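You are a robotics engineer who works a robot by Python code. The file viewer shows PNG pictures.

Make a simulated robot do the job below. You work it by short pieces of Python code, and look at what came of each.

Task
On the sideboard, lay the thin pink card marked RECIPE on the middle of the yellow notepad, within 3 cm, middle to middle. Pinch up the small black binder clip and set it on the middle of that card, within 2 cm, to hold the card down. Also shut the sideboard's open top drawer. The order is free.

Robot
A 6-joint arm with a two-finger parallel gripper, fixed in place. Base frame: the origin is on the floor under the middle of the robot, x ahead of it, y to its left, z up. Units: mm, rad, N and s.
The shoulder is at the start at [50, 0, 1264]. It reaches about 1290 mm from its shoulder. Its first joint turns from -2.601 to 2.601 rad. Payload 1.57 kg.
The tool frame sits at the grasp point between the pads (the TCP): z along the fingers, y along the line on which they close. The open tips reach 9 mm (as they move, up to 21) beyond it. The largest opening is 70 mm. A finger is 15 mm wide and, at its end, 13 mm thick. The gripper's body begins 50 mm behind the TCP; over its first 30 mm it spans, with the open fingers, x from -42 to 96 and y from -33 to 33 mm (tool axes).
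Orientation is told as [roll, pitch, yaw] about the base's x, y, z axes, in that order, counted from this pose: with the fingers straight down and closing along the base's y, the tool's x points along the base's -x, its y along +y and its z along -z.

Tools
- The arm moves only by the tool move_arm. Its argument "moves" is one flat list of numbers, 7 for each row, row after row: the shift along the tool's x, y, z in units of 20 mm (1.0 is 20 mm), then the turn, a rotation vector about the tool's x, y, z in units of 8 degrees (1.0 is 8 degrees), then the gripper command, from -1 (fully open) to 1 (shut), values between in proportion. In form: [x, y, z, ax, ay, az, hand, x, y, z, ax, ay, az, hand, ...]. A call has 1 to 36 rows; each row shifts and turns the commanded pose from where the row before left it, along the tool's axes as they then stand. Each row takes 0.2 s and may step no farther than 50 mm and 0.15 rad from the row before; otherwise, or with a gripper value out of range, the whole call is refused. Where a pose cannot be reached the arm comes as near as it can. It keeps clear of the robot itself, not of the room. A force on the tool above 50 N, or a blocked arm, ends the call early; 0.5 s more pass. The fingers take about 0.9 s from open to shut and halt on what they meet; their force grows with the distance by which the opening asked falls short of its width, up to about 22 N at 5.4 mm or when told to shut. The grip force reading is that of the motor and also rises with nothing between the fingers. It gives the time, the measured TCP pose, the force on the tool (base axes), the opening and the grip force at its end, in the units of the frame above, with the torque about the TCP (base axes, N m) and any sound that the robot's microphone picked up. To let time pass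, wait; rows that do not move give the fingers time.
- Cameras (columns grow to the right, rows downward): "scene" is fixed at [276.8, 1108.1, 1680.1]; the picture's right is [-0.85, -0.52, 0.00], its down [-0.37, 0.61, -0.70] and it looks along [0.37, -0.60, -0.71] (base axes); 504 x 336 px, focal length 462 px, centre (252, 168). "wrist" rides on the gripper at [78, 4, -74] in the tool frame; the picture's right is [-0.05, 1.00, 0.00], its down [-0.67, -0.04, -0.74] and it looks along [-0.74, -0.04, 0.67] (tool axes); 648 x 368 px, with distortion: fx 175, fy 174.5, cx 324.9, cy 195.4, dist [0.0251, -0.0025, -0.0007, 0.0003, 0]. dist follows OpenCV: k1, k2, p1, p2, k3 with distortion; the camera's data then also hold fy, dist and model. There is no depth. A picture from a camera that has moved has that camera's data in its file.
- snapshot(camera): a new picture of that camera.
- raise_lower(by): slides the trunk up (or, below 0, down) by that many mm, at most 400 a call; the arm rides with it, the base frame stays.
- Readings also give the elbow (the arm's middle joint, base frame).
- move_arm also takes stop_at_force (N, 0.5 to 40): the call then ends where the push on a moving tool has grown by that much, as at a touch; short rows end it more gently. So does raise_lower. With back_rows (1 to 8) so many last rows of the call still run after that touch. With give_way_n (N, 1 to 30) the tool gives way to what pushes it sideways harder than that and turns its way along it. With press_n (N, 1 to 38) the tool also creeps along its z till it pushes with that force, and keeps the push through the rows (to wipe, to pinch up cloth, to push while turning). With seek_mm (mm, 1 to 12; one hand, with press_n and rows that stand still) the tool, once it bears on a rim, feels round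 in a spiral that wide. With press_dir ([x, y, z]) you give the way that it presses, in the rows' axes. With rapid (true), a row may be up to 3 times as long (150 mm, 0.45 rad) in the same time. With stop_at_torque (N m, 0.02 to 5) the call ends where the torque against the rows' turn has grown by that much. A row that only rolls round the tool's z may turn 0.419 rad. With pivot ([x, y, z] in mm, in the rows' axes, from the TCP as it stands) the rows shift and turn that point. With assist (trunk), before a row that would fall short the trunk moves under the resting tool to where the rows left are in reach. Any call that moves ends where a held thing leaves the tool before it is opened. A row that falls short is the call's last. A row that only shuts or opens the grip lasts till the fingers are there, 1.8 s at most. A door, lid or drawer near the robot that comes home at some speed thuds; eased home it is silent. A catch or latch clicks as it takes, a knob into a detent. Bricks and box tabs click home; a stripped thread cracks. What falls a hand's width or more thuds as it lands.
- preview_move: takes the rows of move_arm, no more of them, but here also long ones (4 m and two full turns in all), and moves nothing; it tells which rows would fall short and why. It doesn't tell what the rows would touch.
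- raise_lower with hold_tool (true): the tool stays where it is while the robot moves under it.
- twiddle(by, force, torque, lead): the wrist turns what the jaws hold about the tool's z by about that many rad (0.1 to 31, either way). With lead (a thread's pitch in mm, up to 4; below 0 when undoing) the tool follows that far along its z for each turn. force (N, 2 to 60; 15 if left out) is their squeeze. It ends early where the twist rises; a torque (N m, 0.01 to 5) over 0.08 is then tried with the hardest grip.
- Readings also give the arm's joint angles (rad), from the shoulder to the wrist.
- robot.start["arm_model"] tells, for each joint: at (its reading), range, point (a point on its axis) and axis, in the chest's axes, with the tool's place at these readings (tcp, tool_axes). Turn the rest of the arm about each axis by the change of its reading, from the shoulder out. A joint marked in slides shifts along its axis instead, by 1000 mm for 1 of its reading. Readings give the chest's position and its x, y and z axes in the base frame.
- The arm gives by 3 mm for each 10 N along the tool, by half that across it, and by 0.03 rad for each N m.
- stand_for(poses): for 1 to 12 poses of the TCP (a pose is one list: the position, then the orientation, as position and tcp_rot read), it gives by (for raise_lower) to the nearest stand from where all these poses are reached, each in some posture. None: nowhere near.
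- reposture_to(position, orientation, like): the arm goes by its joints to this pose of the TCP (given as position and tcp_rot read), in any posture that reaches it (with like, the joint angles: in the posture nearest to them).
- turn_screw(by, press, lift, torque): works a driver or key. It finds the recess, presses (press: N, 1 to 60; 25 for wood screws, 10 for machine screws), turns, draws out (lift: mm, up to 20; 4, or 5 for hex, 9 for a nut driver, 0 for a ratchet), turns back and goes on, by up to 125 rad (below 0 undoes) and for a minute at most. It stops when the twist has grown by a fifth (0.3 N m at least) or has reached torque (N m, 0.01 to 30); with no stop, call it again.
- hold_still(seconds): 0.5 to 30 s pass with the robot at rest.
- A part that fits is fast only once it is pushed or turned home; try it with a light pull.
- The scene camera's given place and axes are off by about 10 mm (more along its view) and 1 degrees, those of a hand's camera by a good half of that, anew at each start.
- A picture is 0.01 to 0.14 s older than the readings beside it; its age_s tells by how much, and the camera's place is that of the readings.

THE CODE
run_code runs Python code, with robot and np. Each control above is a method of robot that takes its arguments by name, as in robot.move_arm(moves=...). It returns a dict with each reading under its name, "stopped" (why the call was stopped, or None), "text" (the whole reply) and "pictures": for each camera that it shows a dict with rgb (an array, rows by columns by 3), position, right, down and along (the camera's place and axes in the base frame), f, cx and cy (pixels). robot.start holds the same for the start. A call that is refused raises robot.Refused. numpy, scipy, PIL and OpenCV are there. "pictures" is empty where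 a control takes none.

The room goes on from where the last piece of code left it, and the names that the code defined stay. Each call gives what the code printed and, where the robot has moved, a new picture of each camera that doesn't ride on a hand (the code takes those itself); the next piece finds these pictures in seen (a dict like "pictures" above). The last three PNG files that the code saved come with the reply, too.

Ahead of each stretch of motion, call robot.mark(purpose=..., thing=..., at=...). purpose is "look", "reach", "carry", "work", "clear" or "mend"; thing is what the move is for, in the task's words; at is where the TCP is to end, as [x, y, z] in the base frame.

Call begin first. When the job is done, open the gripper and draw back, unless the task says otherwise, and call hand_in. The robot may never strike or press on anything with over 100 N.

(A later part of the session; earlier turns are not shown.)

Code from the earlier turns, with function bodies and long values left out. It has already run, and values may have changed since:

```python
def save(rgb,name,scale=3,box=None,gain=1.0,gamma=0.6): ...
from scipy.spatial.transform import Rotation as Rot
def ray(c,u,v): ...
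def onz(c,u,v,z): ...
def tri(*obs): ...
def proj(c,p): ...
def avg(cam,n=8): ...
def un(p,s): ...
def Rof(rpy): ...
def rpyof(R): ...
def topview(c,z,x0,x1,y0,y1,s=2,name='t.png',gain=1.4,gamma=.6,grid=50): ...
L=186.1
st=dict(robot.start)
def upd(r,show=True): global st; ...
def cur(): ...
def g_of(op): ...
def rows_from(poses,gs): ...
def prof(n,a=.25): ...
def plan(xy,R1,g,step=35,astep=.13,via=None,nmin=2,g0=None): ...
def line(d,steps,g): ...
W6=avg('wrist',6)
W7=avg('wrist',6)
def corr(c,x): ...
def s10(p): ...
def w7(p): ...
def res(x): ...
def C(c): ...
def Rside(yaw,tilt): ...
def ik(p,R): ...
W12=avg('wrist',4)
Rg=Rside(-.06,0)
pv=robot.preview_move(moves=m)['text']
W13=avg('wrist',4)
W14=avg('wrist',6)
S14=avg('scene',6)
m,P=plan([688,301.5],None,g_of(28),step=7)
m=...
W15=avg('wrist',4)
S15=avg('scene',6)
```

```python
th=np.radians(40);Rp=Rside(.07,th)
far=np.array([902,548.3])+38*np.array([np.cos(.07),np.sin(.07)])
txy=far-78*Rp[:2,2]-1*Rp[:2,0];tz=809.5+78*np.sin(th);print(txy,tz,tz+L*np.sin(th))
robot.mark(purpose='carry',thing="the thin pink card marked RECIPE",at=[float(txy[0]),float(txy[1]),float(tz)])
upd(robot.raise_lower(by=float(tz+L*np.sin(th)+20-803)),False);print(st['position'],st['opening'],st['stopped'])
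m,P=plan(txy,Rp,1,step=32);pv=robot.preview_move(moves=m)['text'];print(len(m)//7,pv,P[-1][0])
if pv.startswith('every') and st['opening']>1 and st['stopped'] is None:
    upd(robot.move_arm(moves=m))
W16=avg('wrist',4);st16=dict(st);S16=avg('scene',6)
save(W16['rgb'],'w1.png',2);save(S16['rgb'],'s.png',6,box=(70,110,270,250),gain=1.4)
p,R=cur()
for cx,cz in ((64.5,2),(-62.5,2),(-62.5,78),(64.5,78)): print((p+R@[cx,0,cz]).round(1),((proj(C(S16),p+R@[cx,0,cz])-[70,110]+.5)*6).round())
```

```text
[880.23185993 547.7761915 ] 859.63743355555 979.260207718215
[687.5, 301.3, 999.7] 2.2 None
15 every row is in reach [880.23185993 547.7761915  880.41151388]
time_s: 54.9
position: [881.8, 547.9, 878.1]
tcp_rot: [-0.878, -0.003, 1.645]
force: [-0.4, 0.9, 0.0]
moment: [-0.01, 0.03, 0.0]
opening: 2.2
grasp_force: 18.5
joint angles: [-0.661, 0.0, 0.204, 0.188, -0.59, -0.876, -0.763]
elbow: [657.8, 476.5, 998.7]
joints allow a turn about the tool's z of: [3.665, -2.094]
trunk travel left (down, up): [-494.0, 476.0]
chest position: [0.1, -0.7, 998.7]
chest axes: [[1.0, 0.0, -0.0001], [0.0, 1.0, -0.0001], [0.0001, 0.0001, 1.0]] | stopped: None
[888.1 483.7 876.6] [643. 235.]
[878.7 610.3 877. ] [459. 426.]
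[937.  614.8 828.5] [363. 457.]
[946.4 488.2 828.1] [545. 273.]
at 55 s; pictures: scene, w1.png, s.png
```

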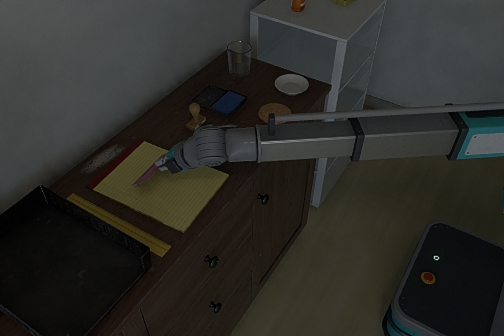

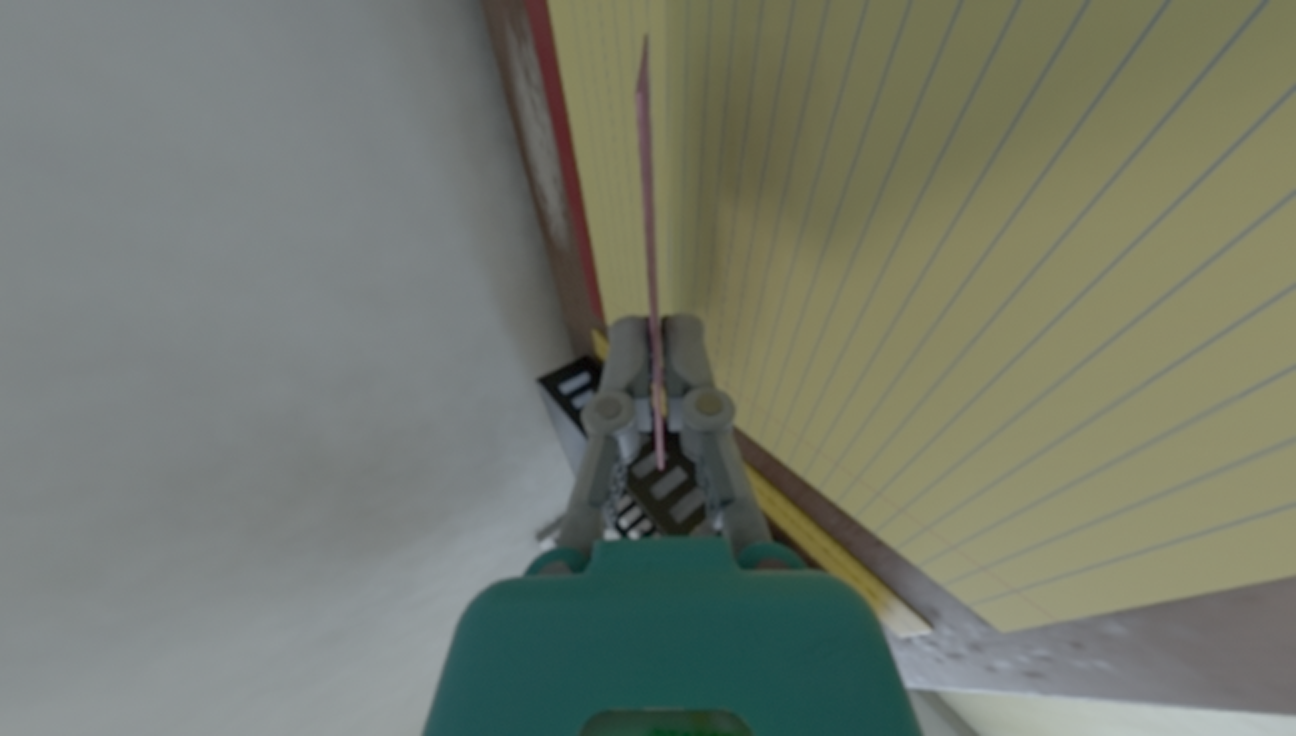

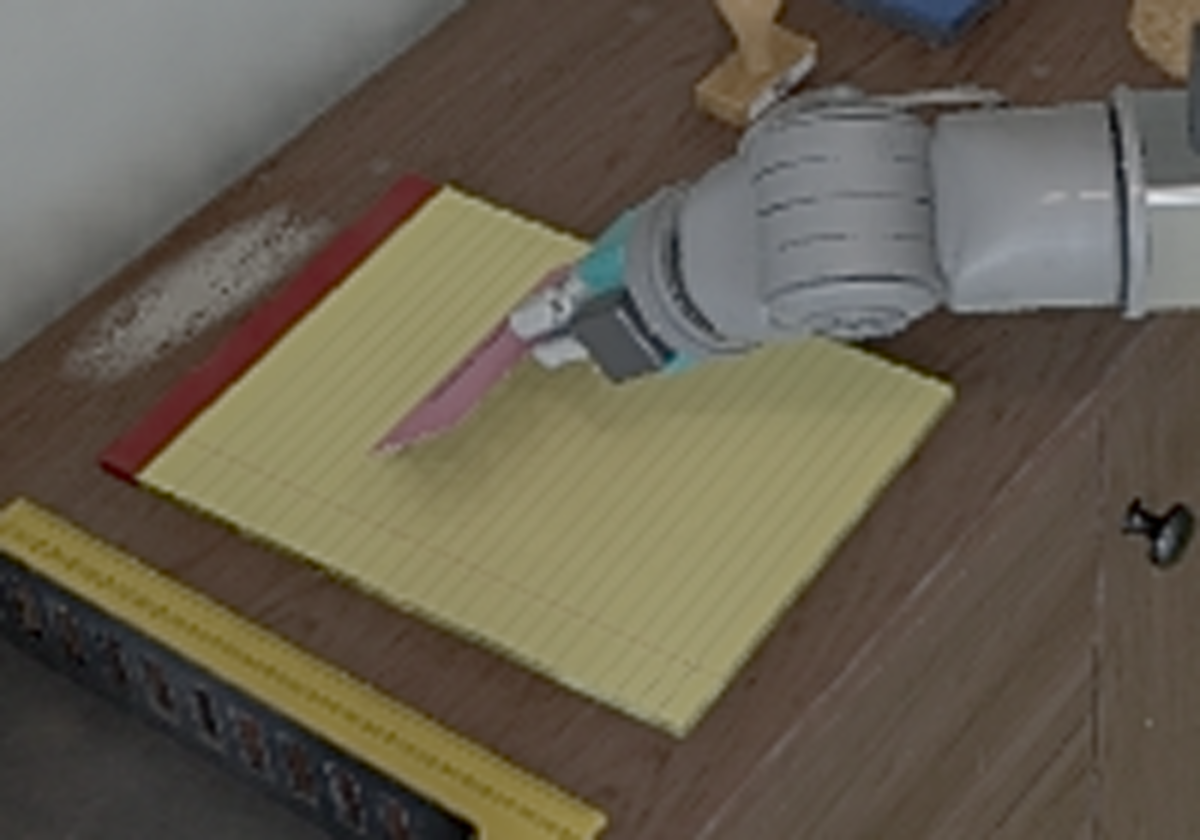

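```python
upd(robot.raise_lower(by=-18.5,stop_at_force=2),False);print(st['position'],st['force'],st['opening'],st['stopped'])
m=sum([[0,0,0,0,0,0,g_of(o)] for o in (13,22,32,42,52)],[])
upd(robot.move_arm(moves=m))
W17=avg('wrist',4);st17=dict(st);S17=avg('scene',6)
save(W17['rgb'],'w1.png',2);save(S17['rgb'],'s.png',6,box=(70,110,270,250),gain=1.4)
```

```text
[881.4, 547.5, 862.3] [-0.4, -0.4, 0.3] 2.2 None
time_s: 58.8
position: [881.8, 547.5, 861.0]
tcp_rot: [-0.872, -0.003, 1.644]
force: [1.3, 0.7, -0.9]
mean force: [-0.23, -0.07, -0.03]
moment: [-0.02, -0.01, -0.04]
opening: 52.3
grasp_force: 0.1
joint angles: [-0.661, 0.0, 0.204, 0.188, -0.585, -0.88, -0.764]
elbow: [657.2, 473.4, 980.0]
joints allow a turn about the tool's z of: [3.665, -2.094]
trunk travel left (down, up): [-475.0, 495.0]
chest position: [0.4, 0.8, 980.7]
chest axes: [[1.0, 0.0, -0.0001], [0.0, 1.0, -0.0001], [0.0001, 0.0001, 1.0]] | stopped: None
at 59 s; pictures: scene, w1.png, s.png
```

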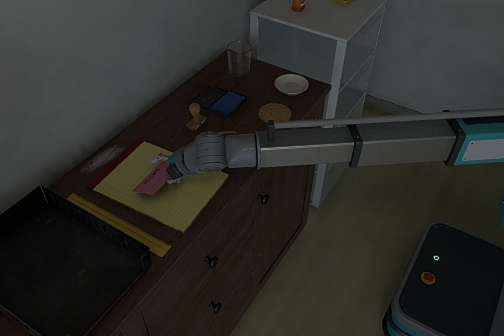

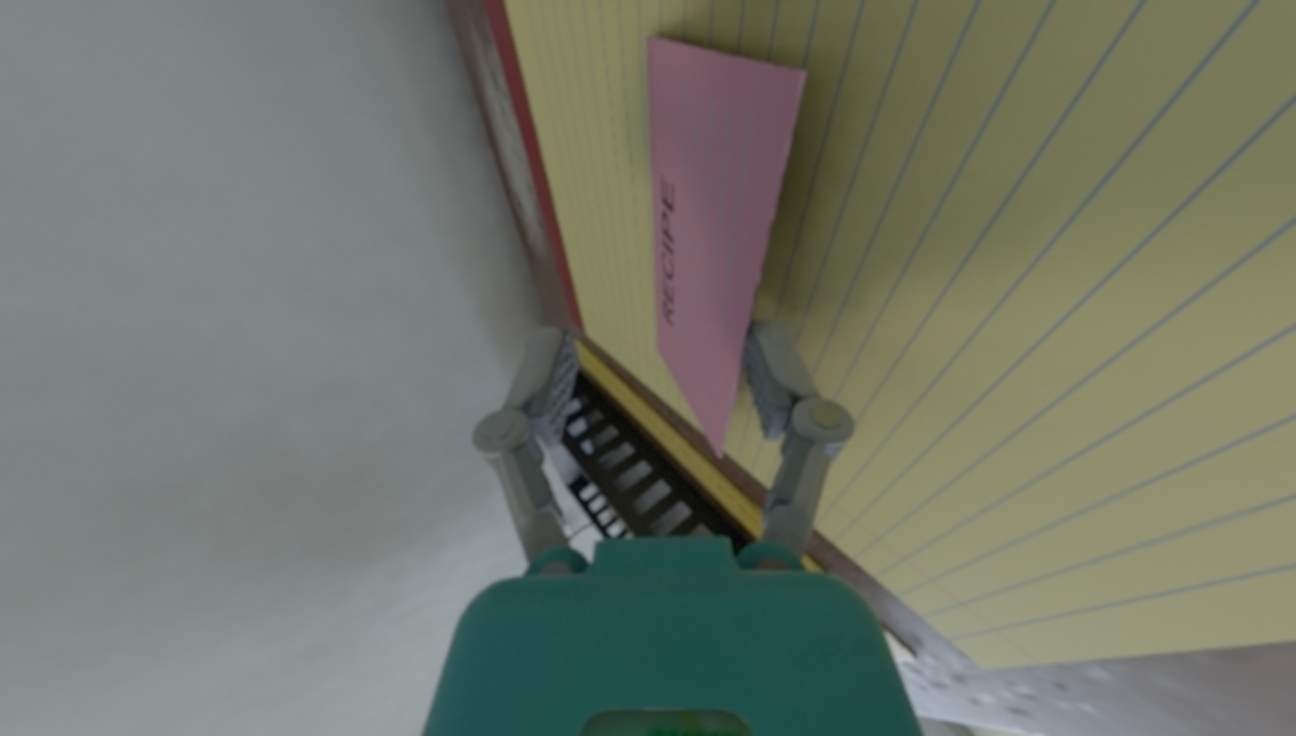

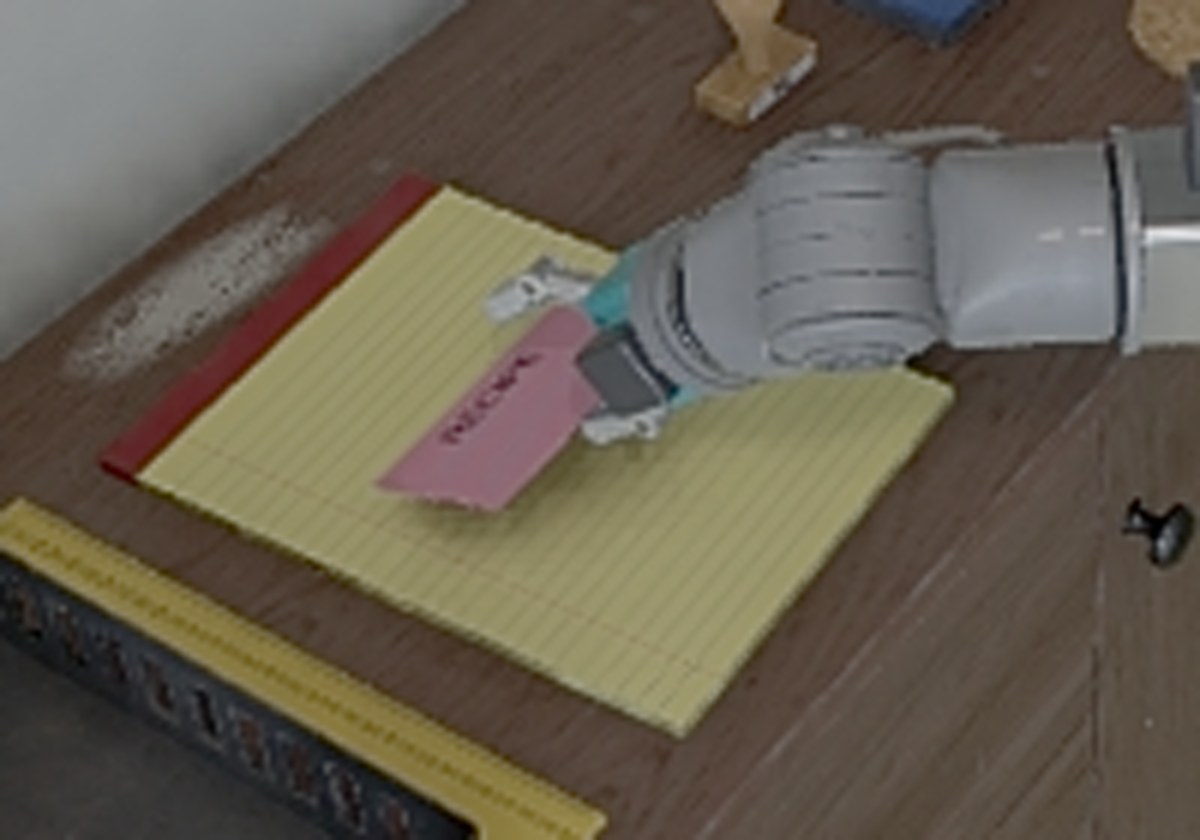

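```python
robot.mark(purpose='clear',thing="the thin pink card marked RECIPE",at=[856,545.7,861])
m,P=plan([856,545.7],None,g_of(52),step=7);upd(robot.move_arm(moves=m))
W18=avg('wrist',4);st18=dict(st);S18=avg('scene',6)
save(W18['rgb'],'w1.png',2);topview(C(S18),808.5,720,1090,340,700,3,'t.png');topview(C(W18),808.5,720,1090,340,700,3,'t2.png',gain=1)
```

```text
time_s: 60.2
position: [853.7, 546.5, 860.5]
tcp_rot: [-0.874, -0.001, 1.644]
force: [-0.1, -0.1, -0.6]
moment: [0.03, -0.02, 0.02]
opening: 52.3
grasp_force: 0.1
joint angles: [-0.681, 0.0, 0.194, 0.178, -0.599, -0.888, -0.745]
elbow: [636.2, 473.5, 978.7]
joints allow a turn about the tool's z of: [3.665, -2.269]
trunk travel left (down, up): [-475.0, 495.0]
chest position: [0.4, 0.8, 980.7]
chest axes: [[1.0, 0.0, -0.0001], [0.0, 1.0, -0.0001], [0.0001, 0.0001, 1.0]] | stopped: None
at 60 s; pictures: scene, w1.png, t.png, t2.png
```

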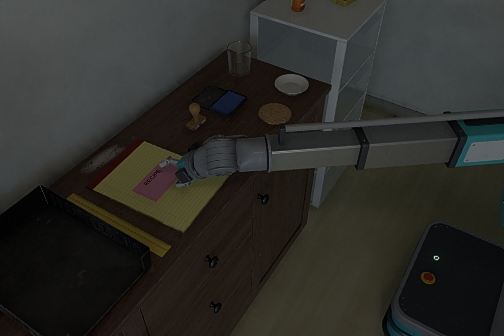

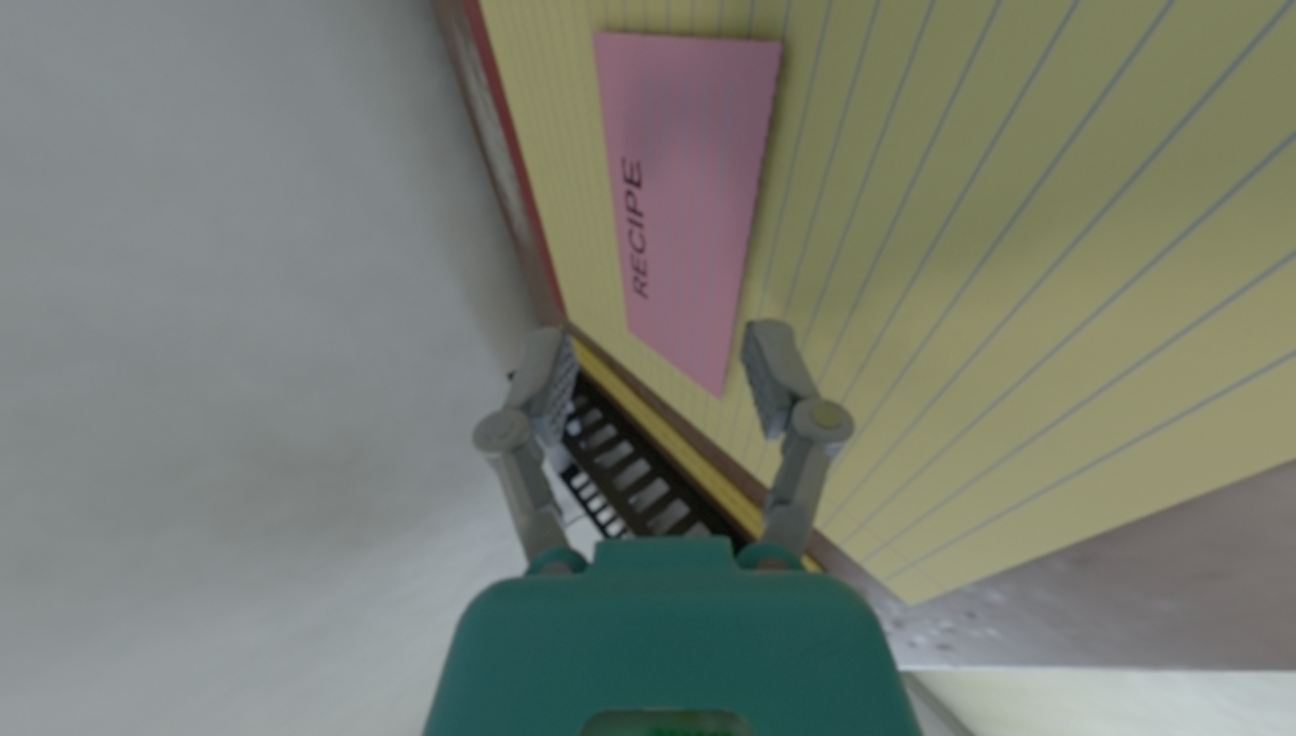

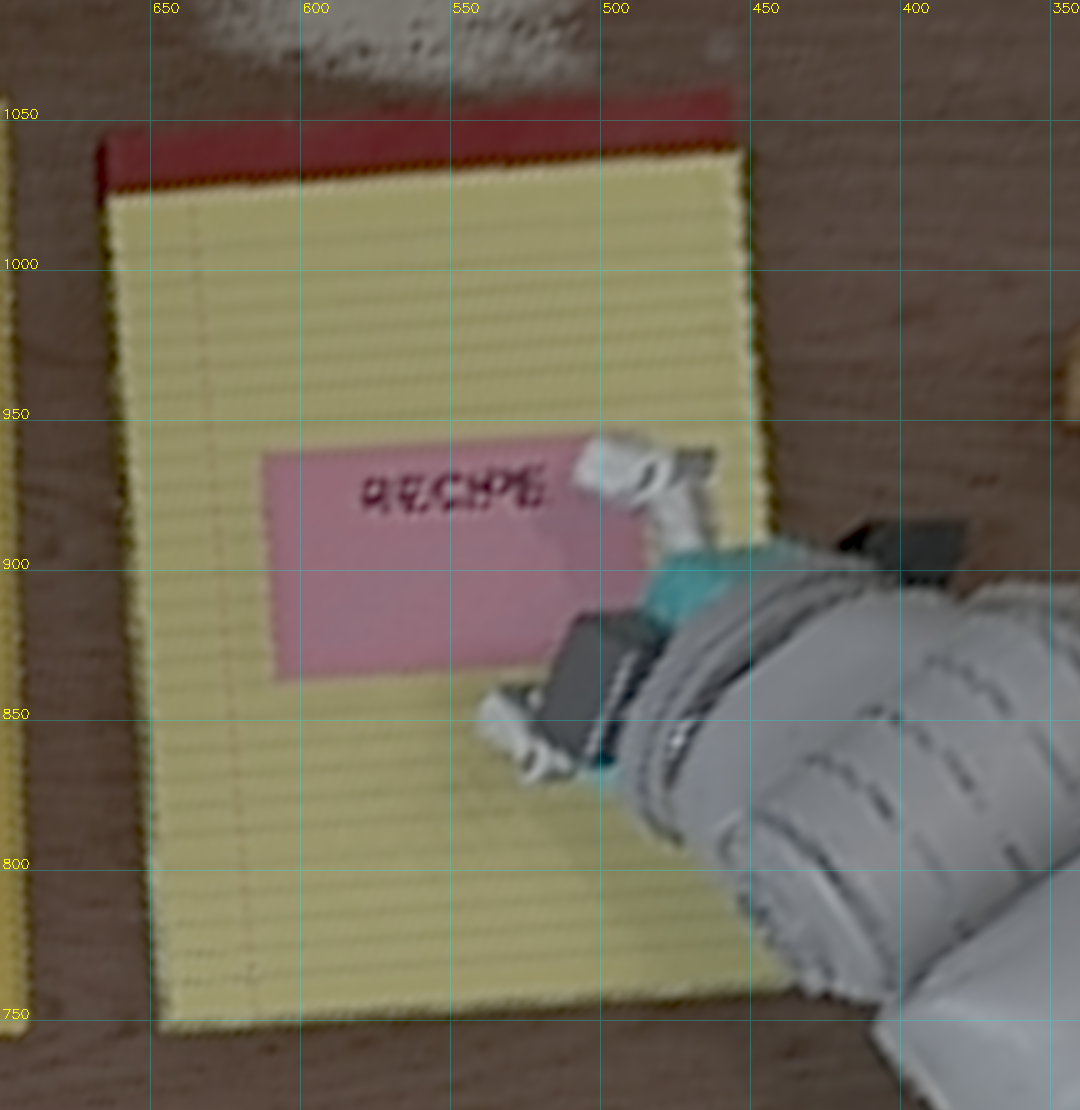

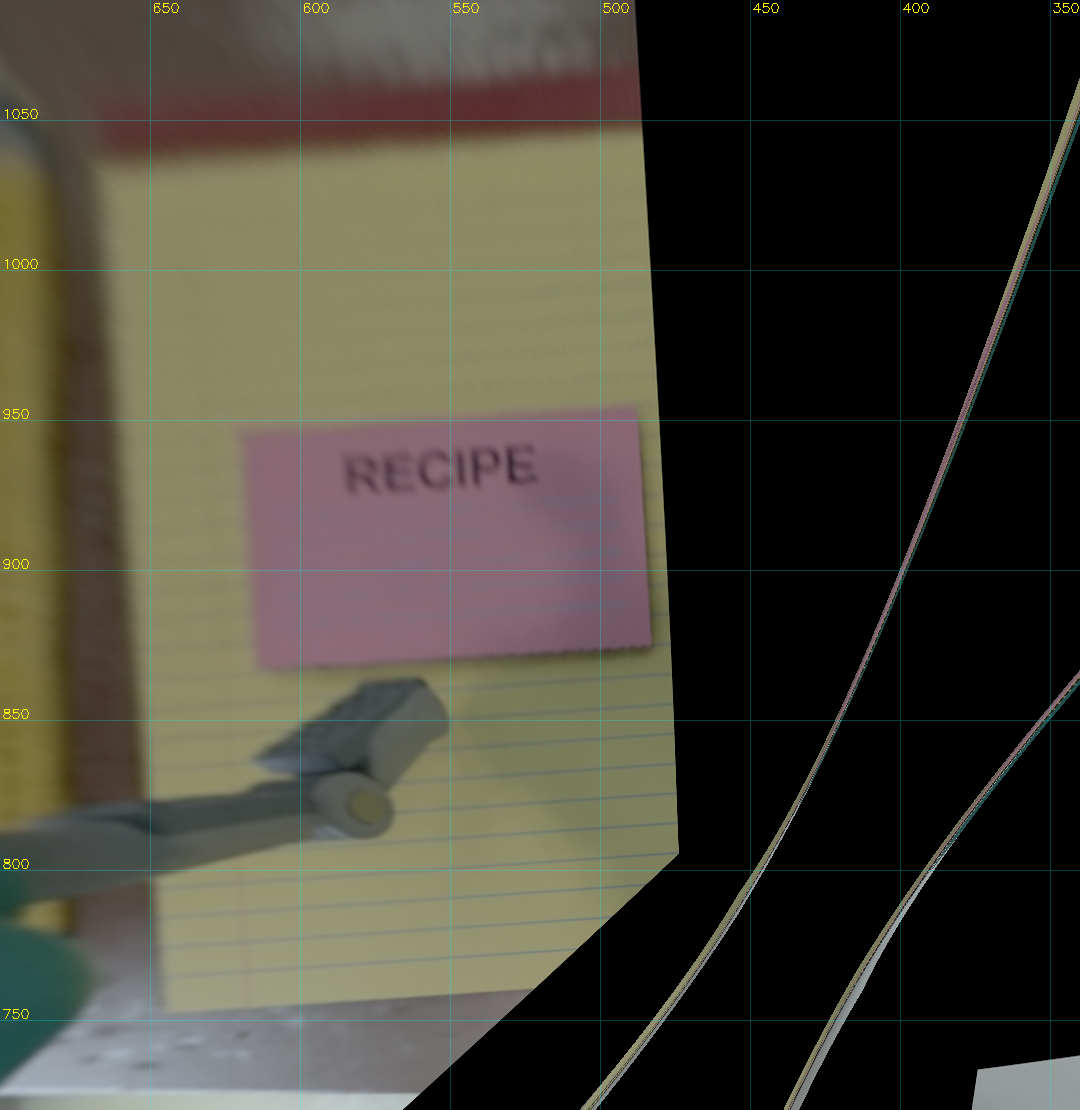

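```python
save(W6['rgb'],'c6.png',14,box=(405,160,475,225),gain=1.6)
save(W7['rgb'],'c7.png',14,box=(420,185,490,250),gain=1.6)
topview(C(W6),801,840,950,360,460,8,'t2.png',gain=1.6,grid=10)
```

```text
at 60 s; pictures: c6.png, c7.png, t2.png
```

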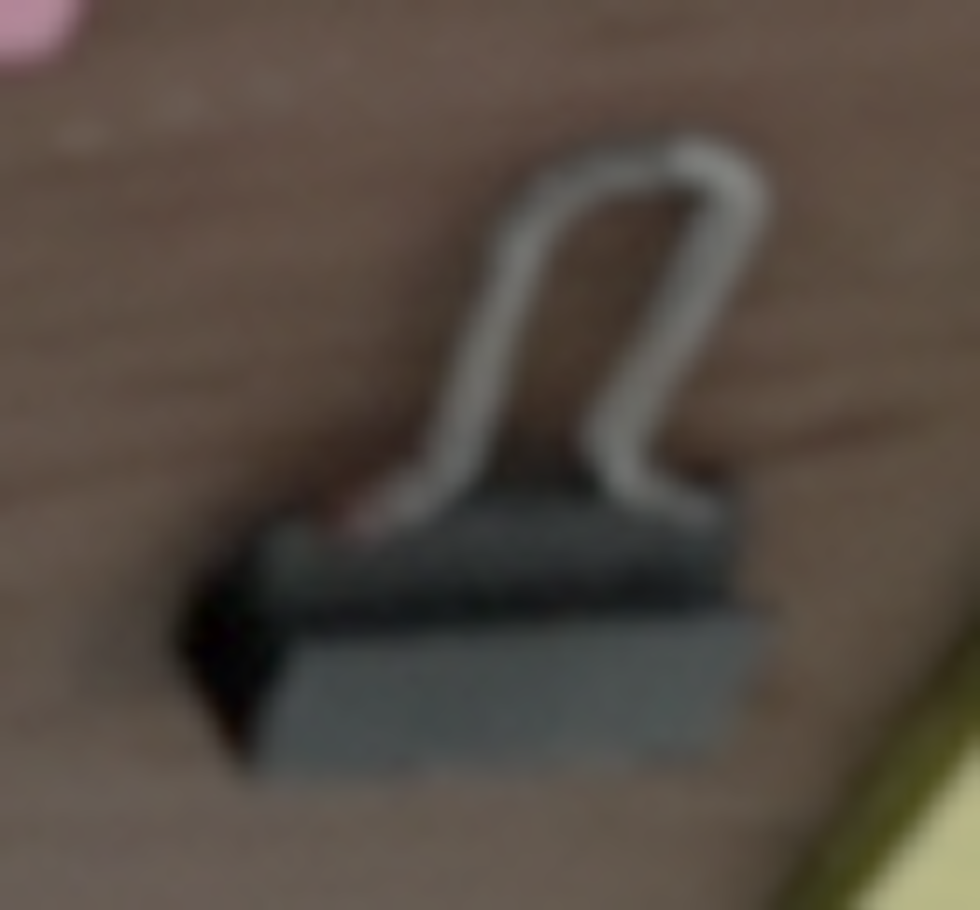

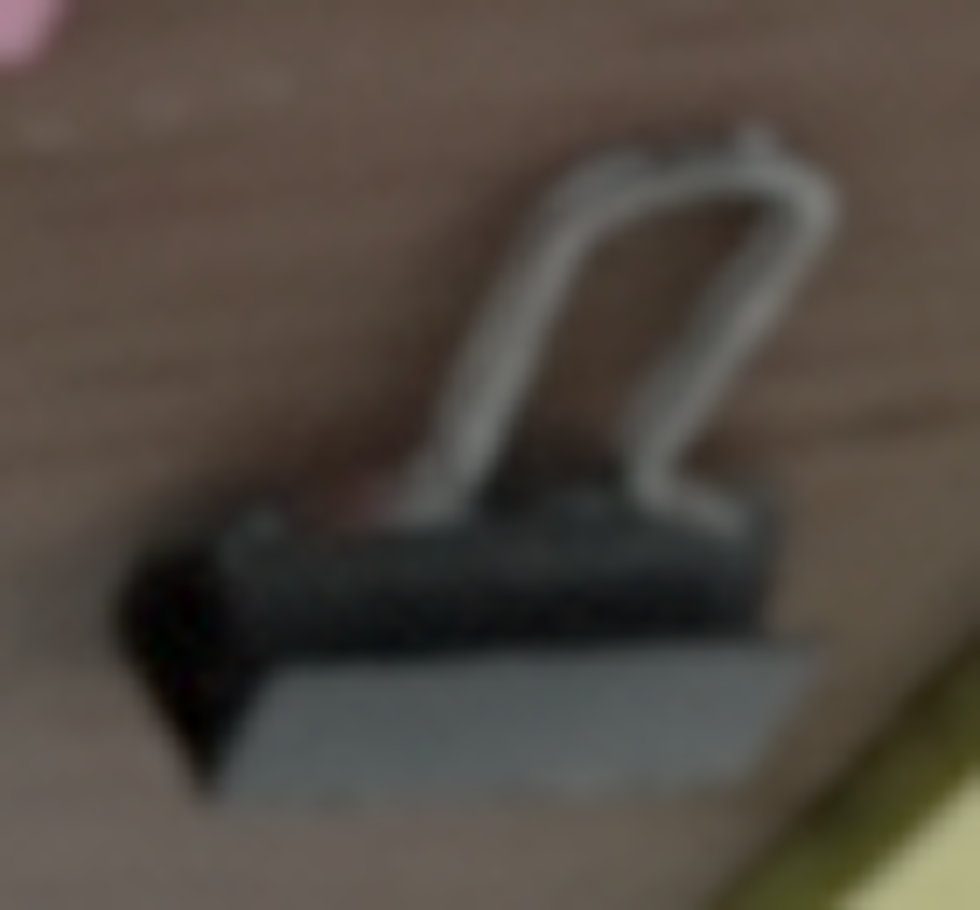

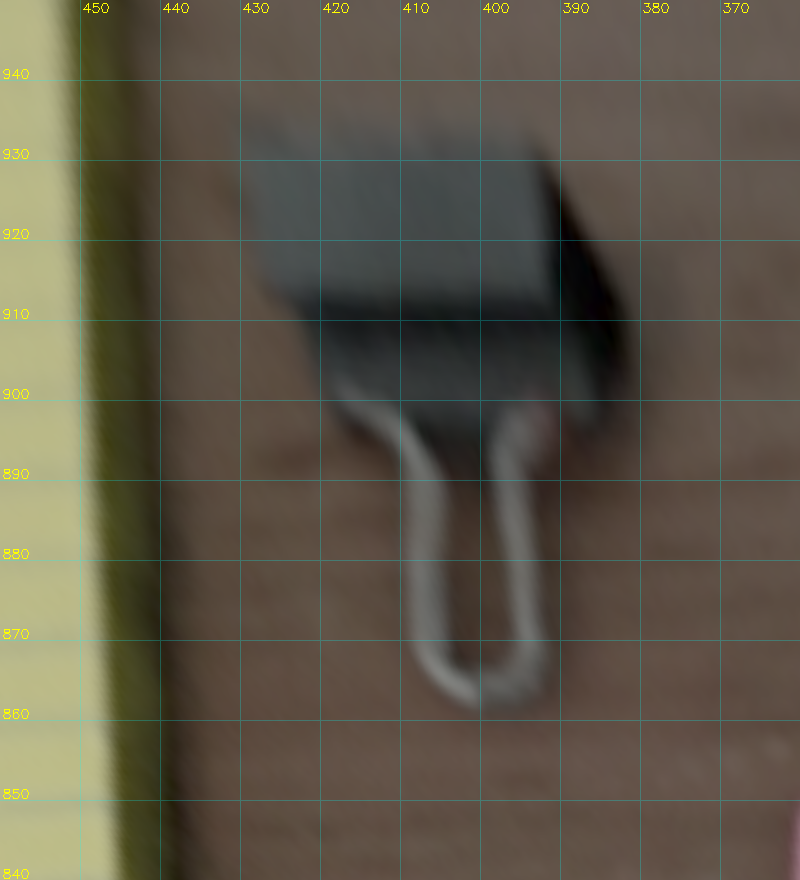

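```python
def z14(p,o): u=un(p,14);return (u[0]+o[0],u[1]+o[1])
for a,b in (((250,778),(208,800)),((295,642),(272,668)),((775,608),(825,642)),((715,752),(750,780))):
    print(tri((C(W6),*z14(a,(405,160))),(C(W7),*z14(b,(420,185)))),onz(C(W6),*z14(a,(405,160)),814).round(1))
robot.mark(purpose='reach',thing="the small black binder clip",at=[905,398.5,823])
upd(robot.raise_lower(by=58),False);print(st['position'])
m,P=plan([905,398.5],Rof([0,0,0]),g_of(46),step=40);pv=robot.preview_move(moves=m)['text'];print(len(m)//7,pv,P[-1][0])
if pv.startswith('every'): upd(robot.move_arm(moves=m))
W19=avg('wrist',6);st19=dict(st);S19=avg('scene',8)
save(W19['rgb'],'w1.png',2);topview(C(S19),809.5,720,1090,340,700,3,'t.png');topview(C(W19),807,840,950,350,460,8,'t2.png',gain=1.5,grid=10)
```

```text
(array([912.1, 383.4, 813.9]), [0.0, 0.0]) [911.9 383.3 814. ]
(array([897.2, 383.1, 812.3]), [0.0, 0.0]) [894.9 381.8 814. ]
(array([896.6, 414.1, 813.1]), [0.1, 0.1]) [895.3 413.3 814. ]
(array([911.4, 415.5, 814.9]), [0.1, 0.1]) [912.9 416.3 814. ]
[852.9, 546.2, 920.2]
19 every row is in reach [905.         398.5        853.53205662]
time_s: 65.5
position: [906.2, 399.2, 851.5]
tcp_rot: [-0.002, 0.0, -0.007]
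force: [-0.6, -0.1, 0.5]
moment: [0.02, 0.02, -0.02]
opening: 46.2
grasp_force: 0.1
joint angles: [-0.436, 0.0, 0.239, 0.225, -0.003, -1.569, 0.442]
elbow: [814.7, 356.8, 1037.6]
joints allow a turn about the tool's z of: [2.443, -3.316]
trunk travel left (down, up): [-533.0, 437.0]
chest position: [-0.3, -0.1, 1038.2]
chest axes: [[1.0, 0.0, -0.0001], [0.0, 1.0, 0.0], [0.0001, 0.0, 1.0]] | stopped: None
at 66 s; pictures: scene, w1.png, t.png, t2.png
```

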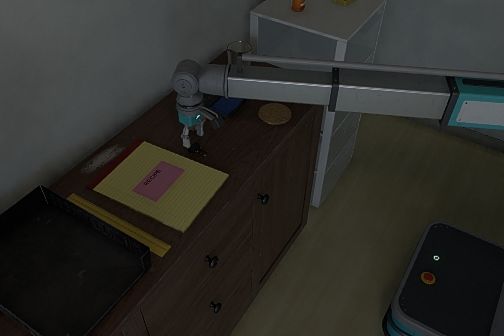

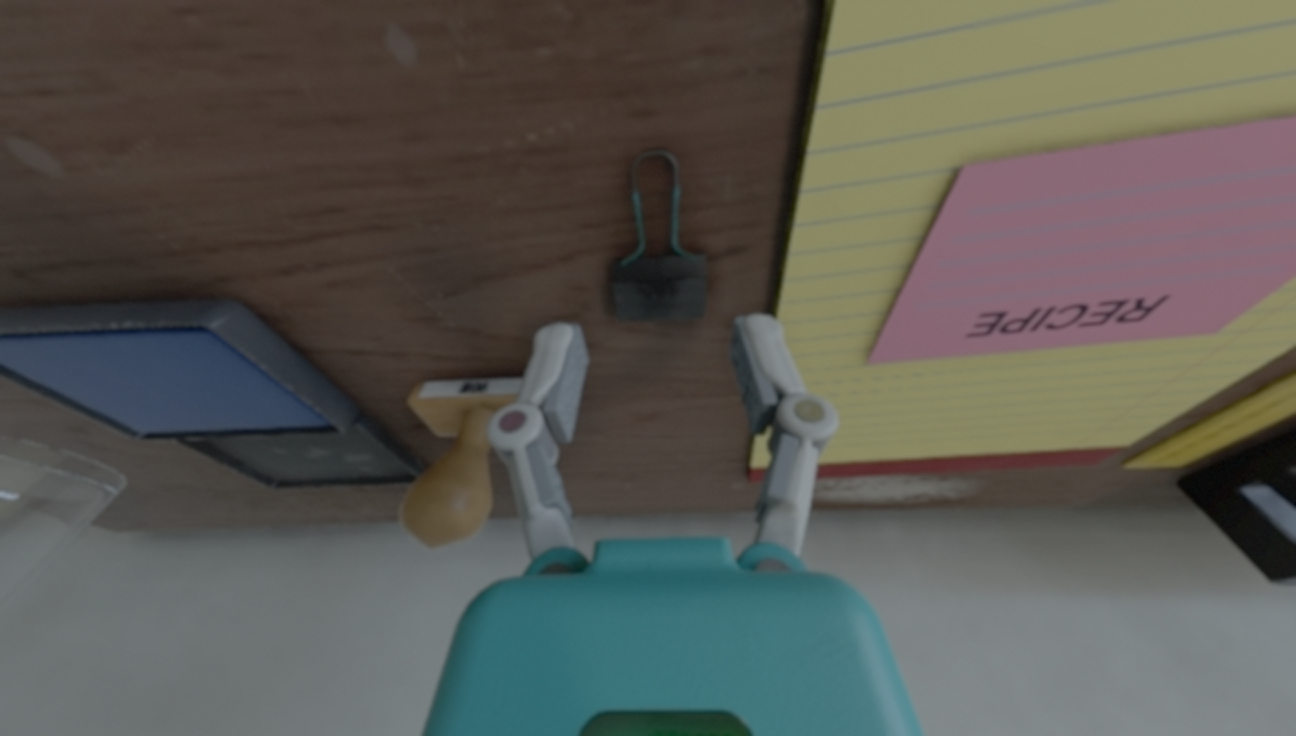

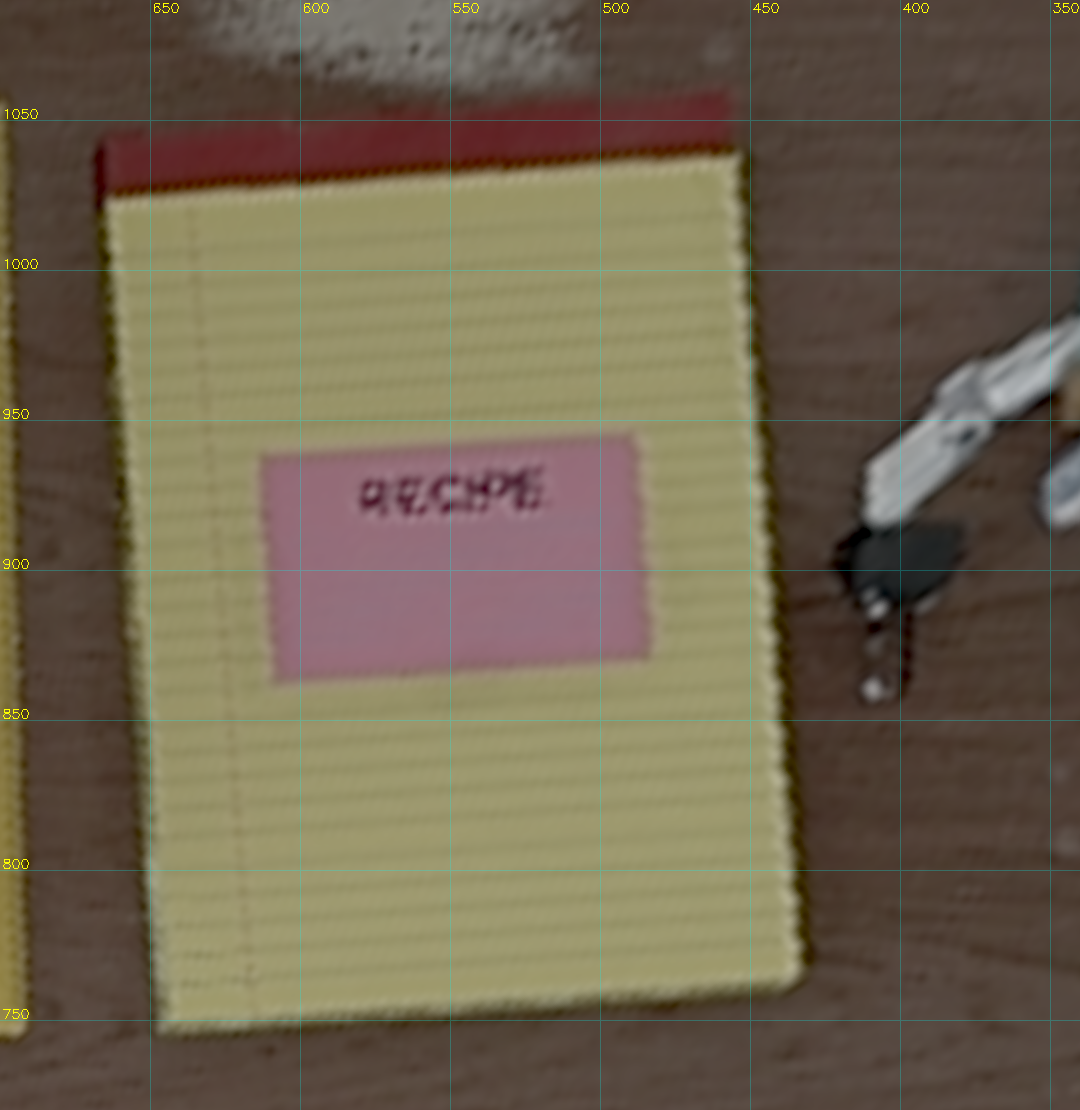

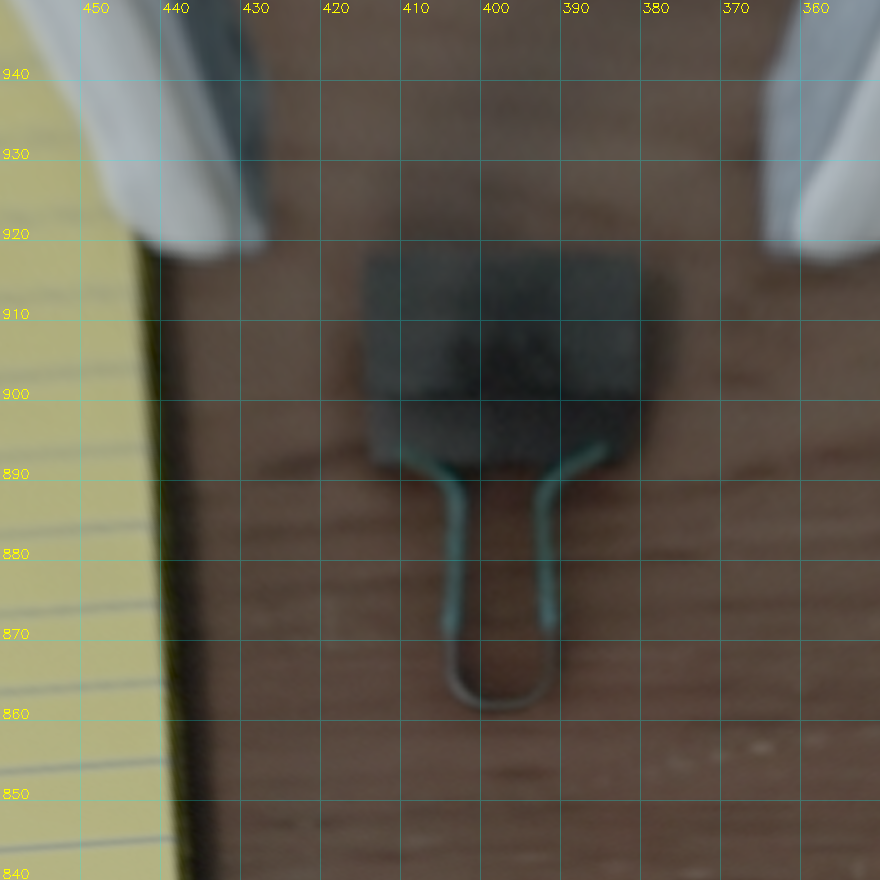

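```python
upd(robot.raise_lower(by=-29,stop_at_force=3),False);print(st['position'],st['force'],st['stopped'])
W20=avg('wrist',3)
m=sum([[0,0,0,0,0,0,g_of(o)] for o in (38,30,24,24,24)],[])
upd(robot.move_arm(moves=m));stg=dict(st)
W21=avg('wrist',4)
save(W20['rgb'],'w0.png',4,box=(200,70,460,270),gain=1.3);save(W21['rgb'],'w1.png',4,box=(200,70,460,270),gain=1.3)
```

```text
[907.7, 398.7, 822.3] [0.1, 0.4, -0.3] None
time_s: 69.6
position: [907.6, 398.4, 822.4]
tcp_rot: [-0.002, -0.003, -0.006]
force: [-0.2, 0.3, 1.0]
mean force: [-0.18, 0.05, 0.18]
moment: [0.01, -0.04, -0.02]
opening: 31.9
grasp_force: 20.8
joint angles: [-0.435, 0.0, 0.239, 0.225, -0.003, -1.569, 0.442]
elbow: [815.1, 354.2, 1011.3]
joints allow a turn about the tool's z of: [2.443, -3.316]
trunk travel left (down, up): [-504.0, 466.0]
chest position: [-0.5, 0.2, 1010.3]
chest axes: [[1.0, 0.0, -0.0001], [0.0, 1.0, 0.0], [0.0001, 0.0, 1.0]] | stopped: None
at 70 s; pictures: scene, w0.png, w1.png
```

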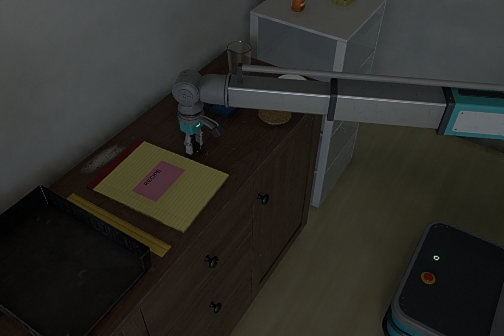

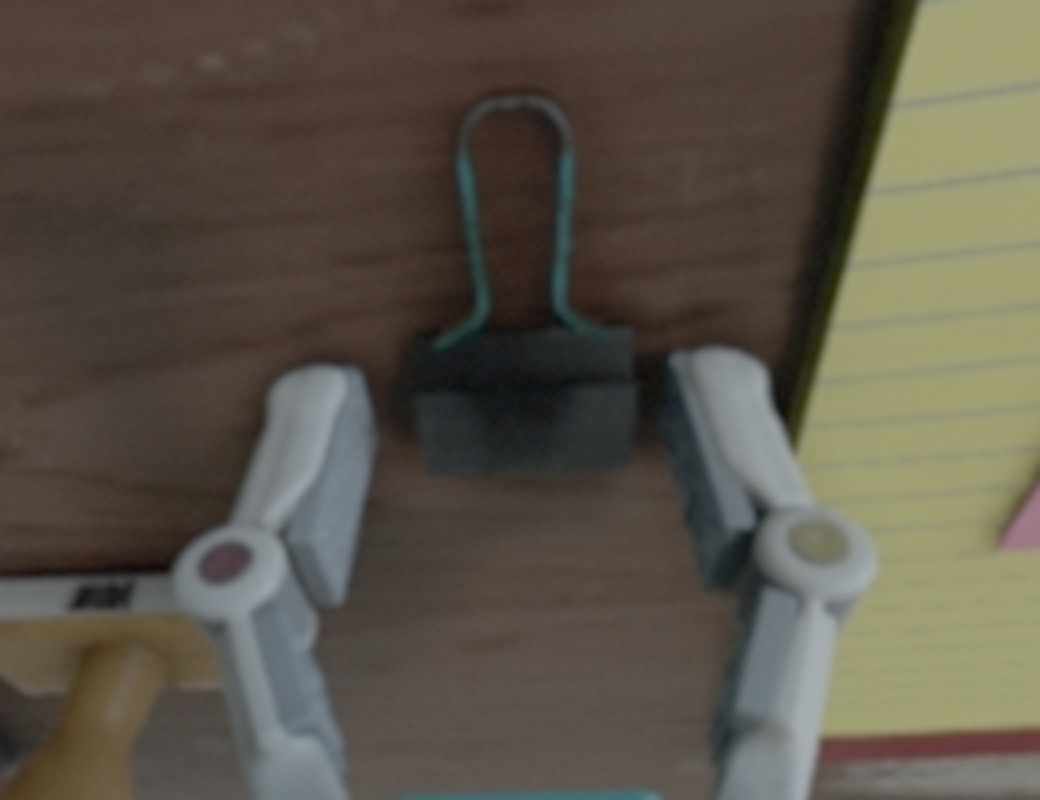

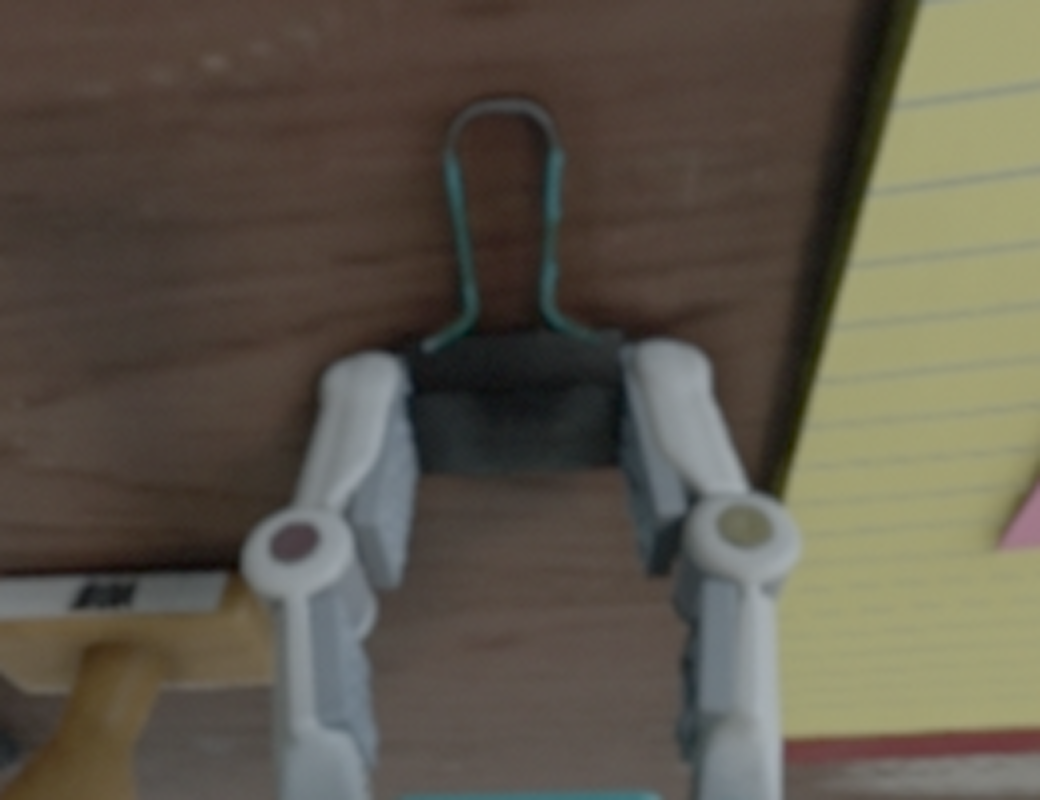

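```python
for z in (809,811,813):
    Q=np.array([onz(C(W19),*un(c,2),z) for c in ((960,168),(869,363),(1217,333))]);print(z,((Q[0]+Q[2])/2).round(1),np.linalg.norm(Q[1]-Q[0]).round(1),np.linalg.norm(Q[1]-Q[2]).round(1))
robot.mark(purpose='carry',thing="the small black binder clip",at=[916,548,832])
upd(robot.raise_lower(by=30),False);print(st['position'],st['opening'],st['stopped'])
m,P=plan([916,548],Rof([0,0,0.03]),g_of(24),step=28)
if st['opening']>29 and st['stopped'] is None: upd(robot.move_arm(moves=m))
W22=avg('wrist',5);save(W22['rgb'],'w1.png',2);topview(C(W22),811,840,980,460,640,5,'t2.png',gain=1.2,grid=10)
```

```text
809 [904.8 549.  809. ] 75.8 127.6
811 [903.5 546.3 811. ] 74.4 125.4
813 [902.2 543.6 813. ] 73.1 123.1
[906.6, 397.9, 853.9] 31.9 None
time_s: 72.4
position: [916.5, 547.4, 853.0]
tcp_rot: [0.001, 0.003, 0.026]
force: [0.3, 0.2, -0.4]
moment: [0.0, 0.02, 0.01]
opening: 31.9
grasp_force: 20.7
joint angles: [-0.564, 0.0, 0.279, 0.267, 0.003, -1.573, 0.538]
elbow: [829.4, 494.7, 1041.1]
joints allow a turn about the tool's z of: [2.443, -3.491]
trunk travel left (down, up): [-534.0, 436.0]
chest position: [0.8, 1.1, 1039.0]
chest axes: [[1.0, 0.0, -0.0002], [0.0, 1.0, -0.0002], [0.0002, 0.0002, 1.0]] | stopped: None
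at 72 s; pictures: scene, w1.png, t2.png
```

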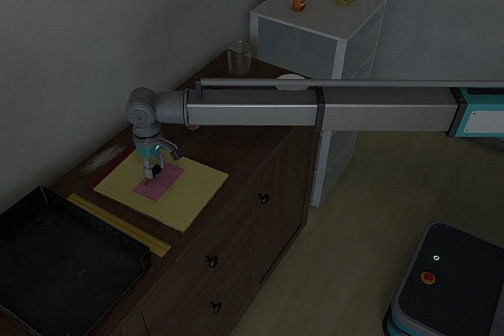

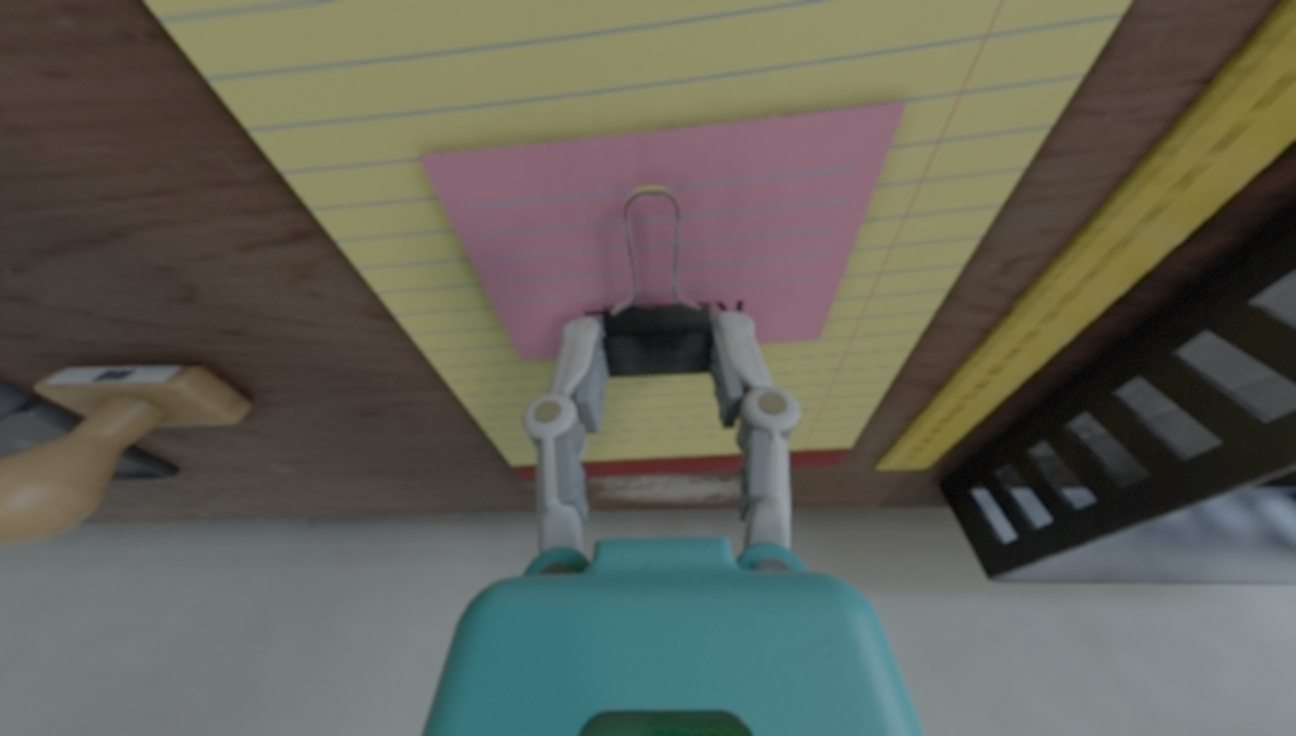

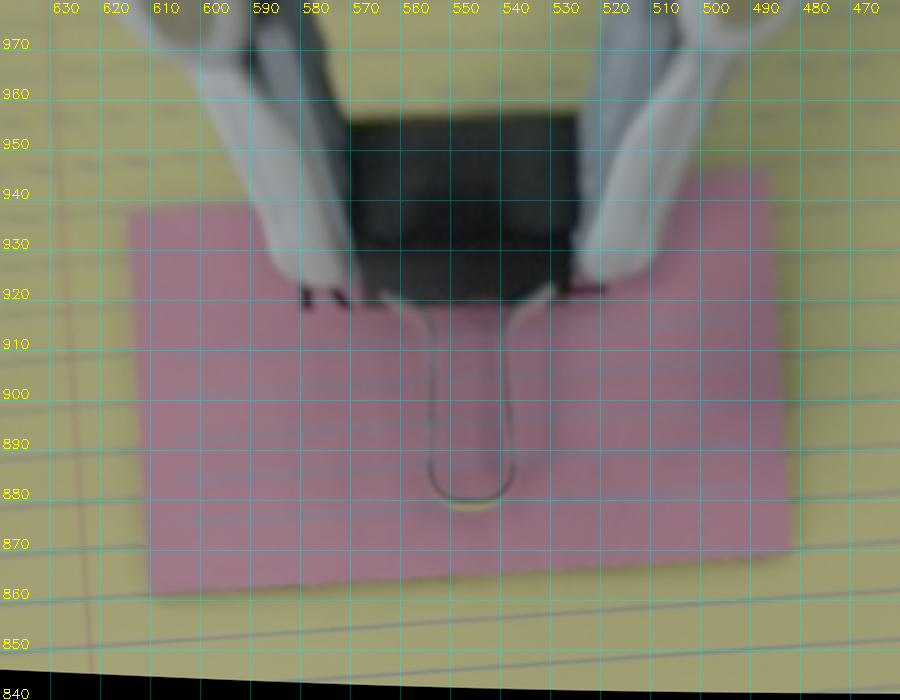

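```python
upd(robot.raise_lower(by=-25,stop_at_force=2))
W23=avg('wrist',4);save(W23['rgb'],'w1.png',2)
```

```text
time_s: 74.4
position: [916.1, 547.6, 833.1]
tcp_rot: [0.003, 0.003, 0.027]
force: [1.2, -1.5, 1.8]
moment: [0.02, -0.04, -0.01]
opening: 31.9
grasp_force: 20.8
joint angles: [-0.564, 0.0, 0.279, 0.265, 0.003, -1.573, 0.536]
elbow: [831.9, 492.5, 1020.0]
trunk travel left (down, up): [-515.0, 455.0]
chest position: [0.0, -0.8, 1018.8]
chest axes: [[1.0, 0.0, 0.0], [0.0, 1.0, 0.0], [0.0, 0.0, 1.0]]
stopped: the force on the tool changed by as much as was asked; the commanded pose is now the measured one | stopped: the force on the tool changed by as much as was asked; the commanded pose is now the measured one
at 74 s; pictures: scene, w1.png
```

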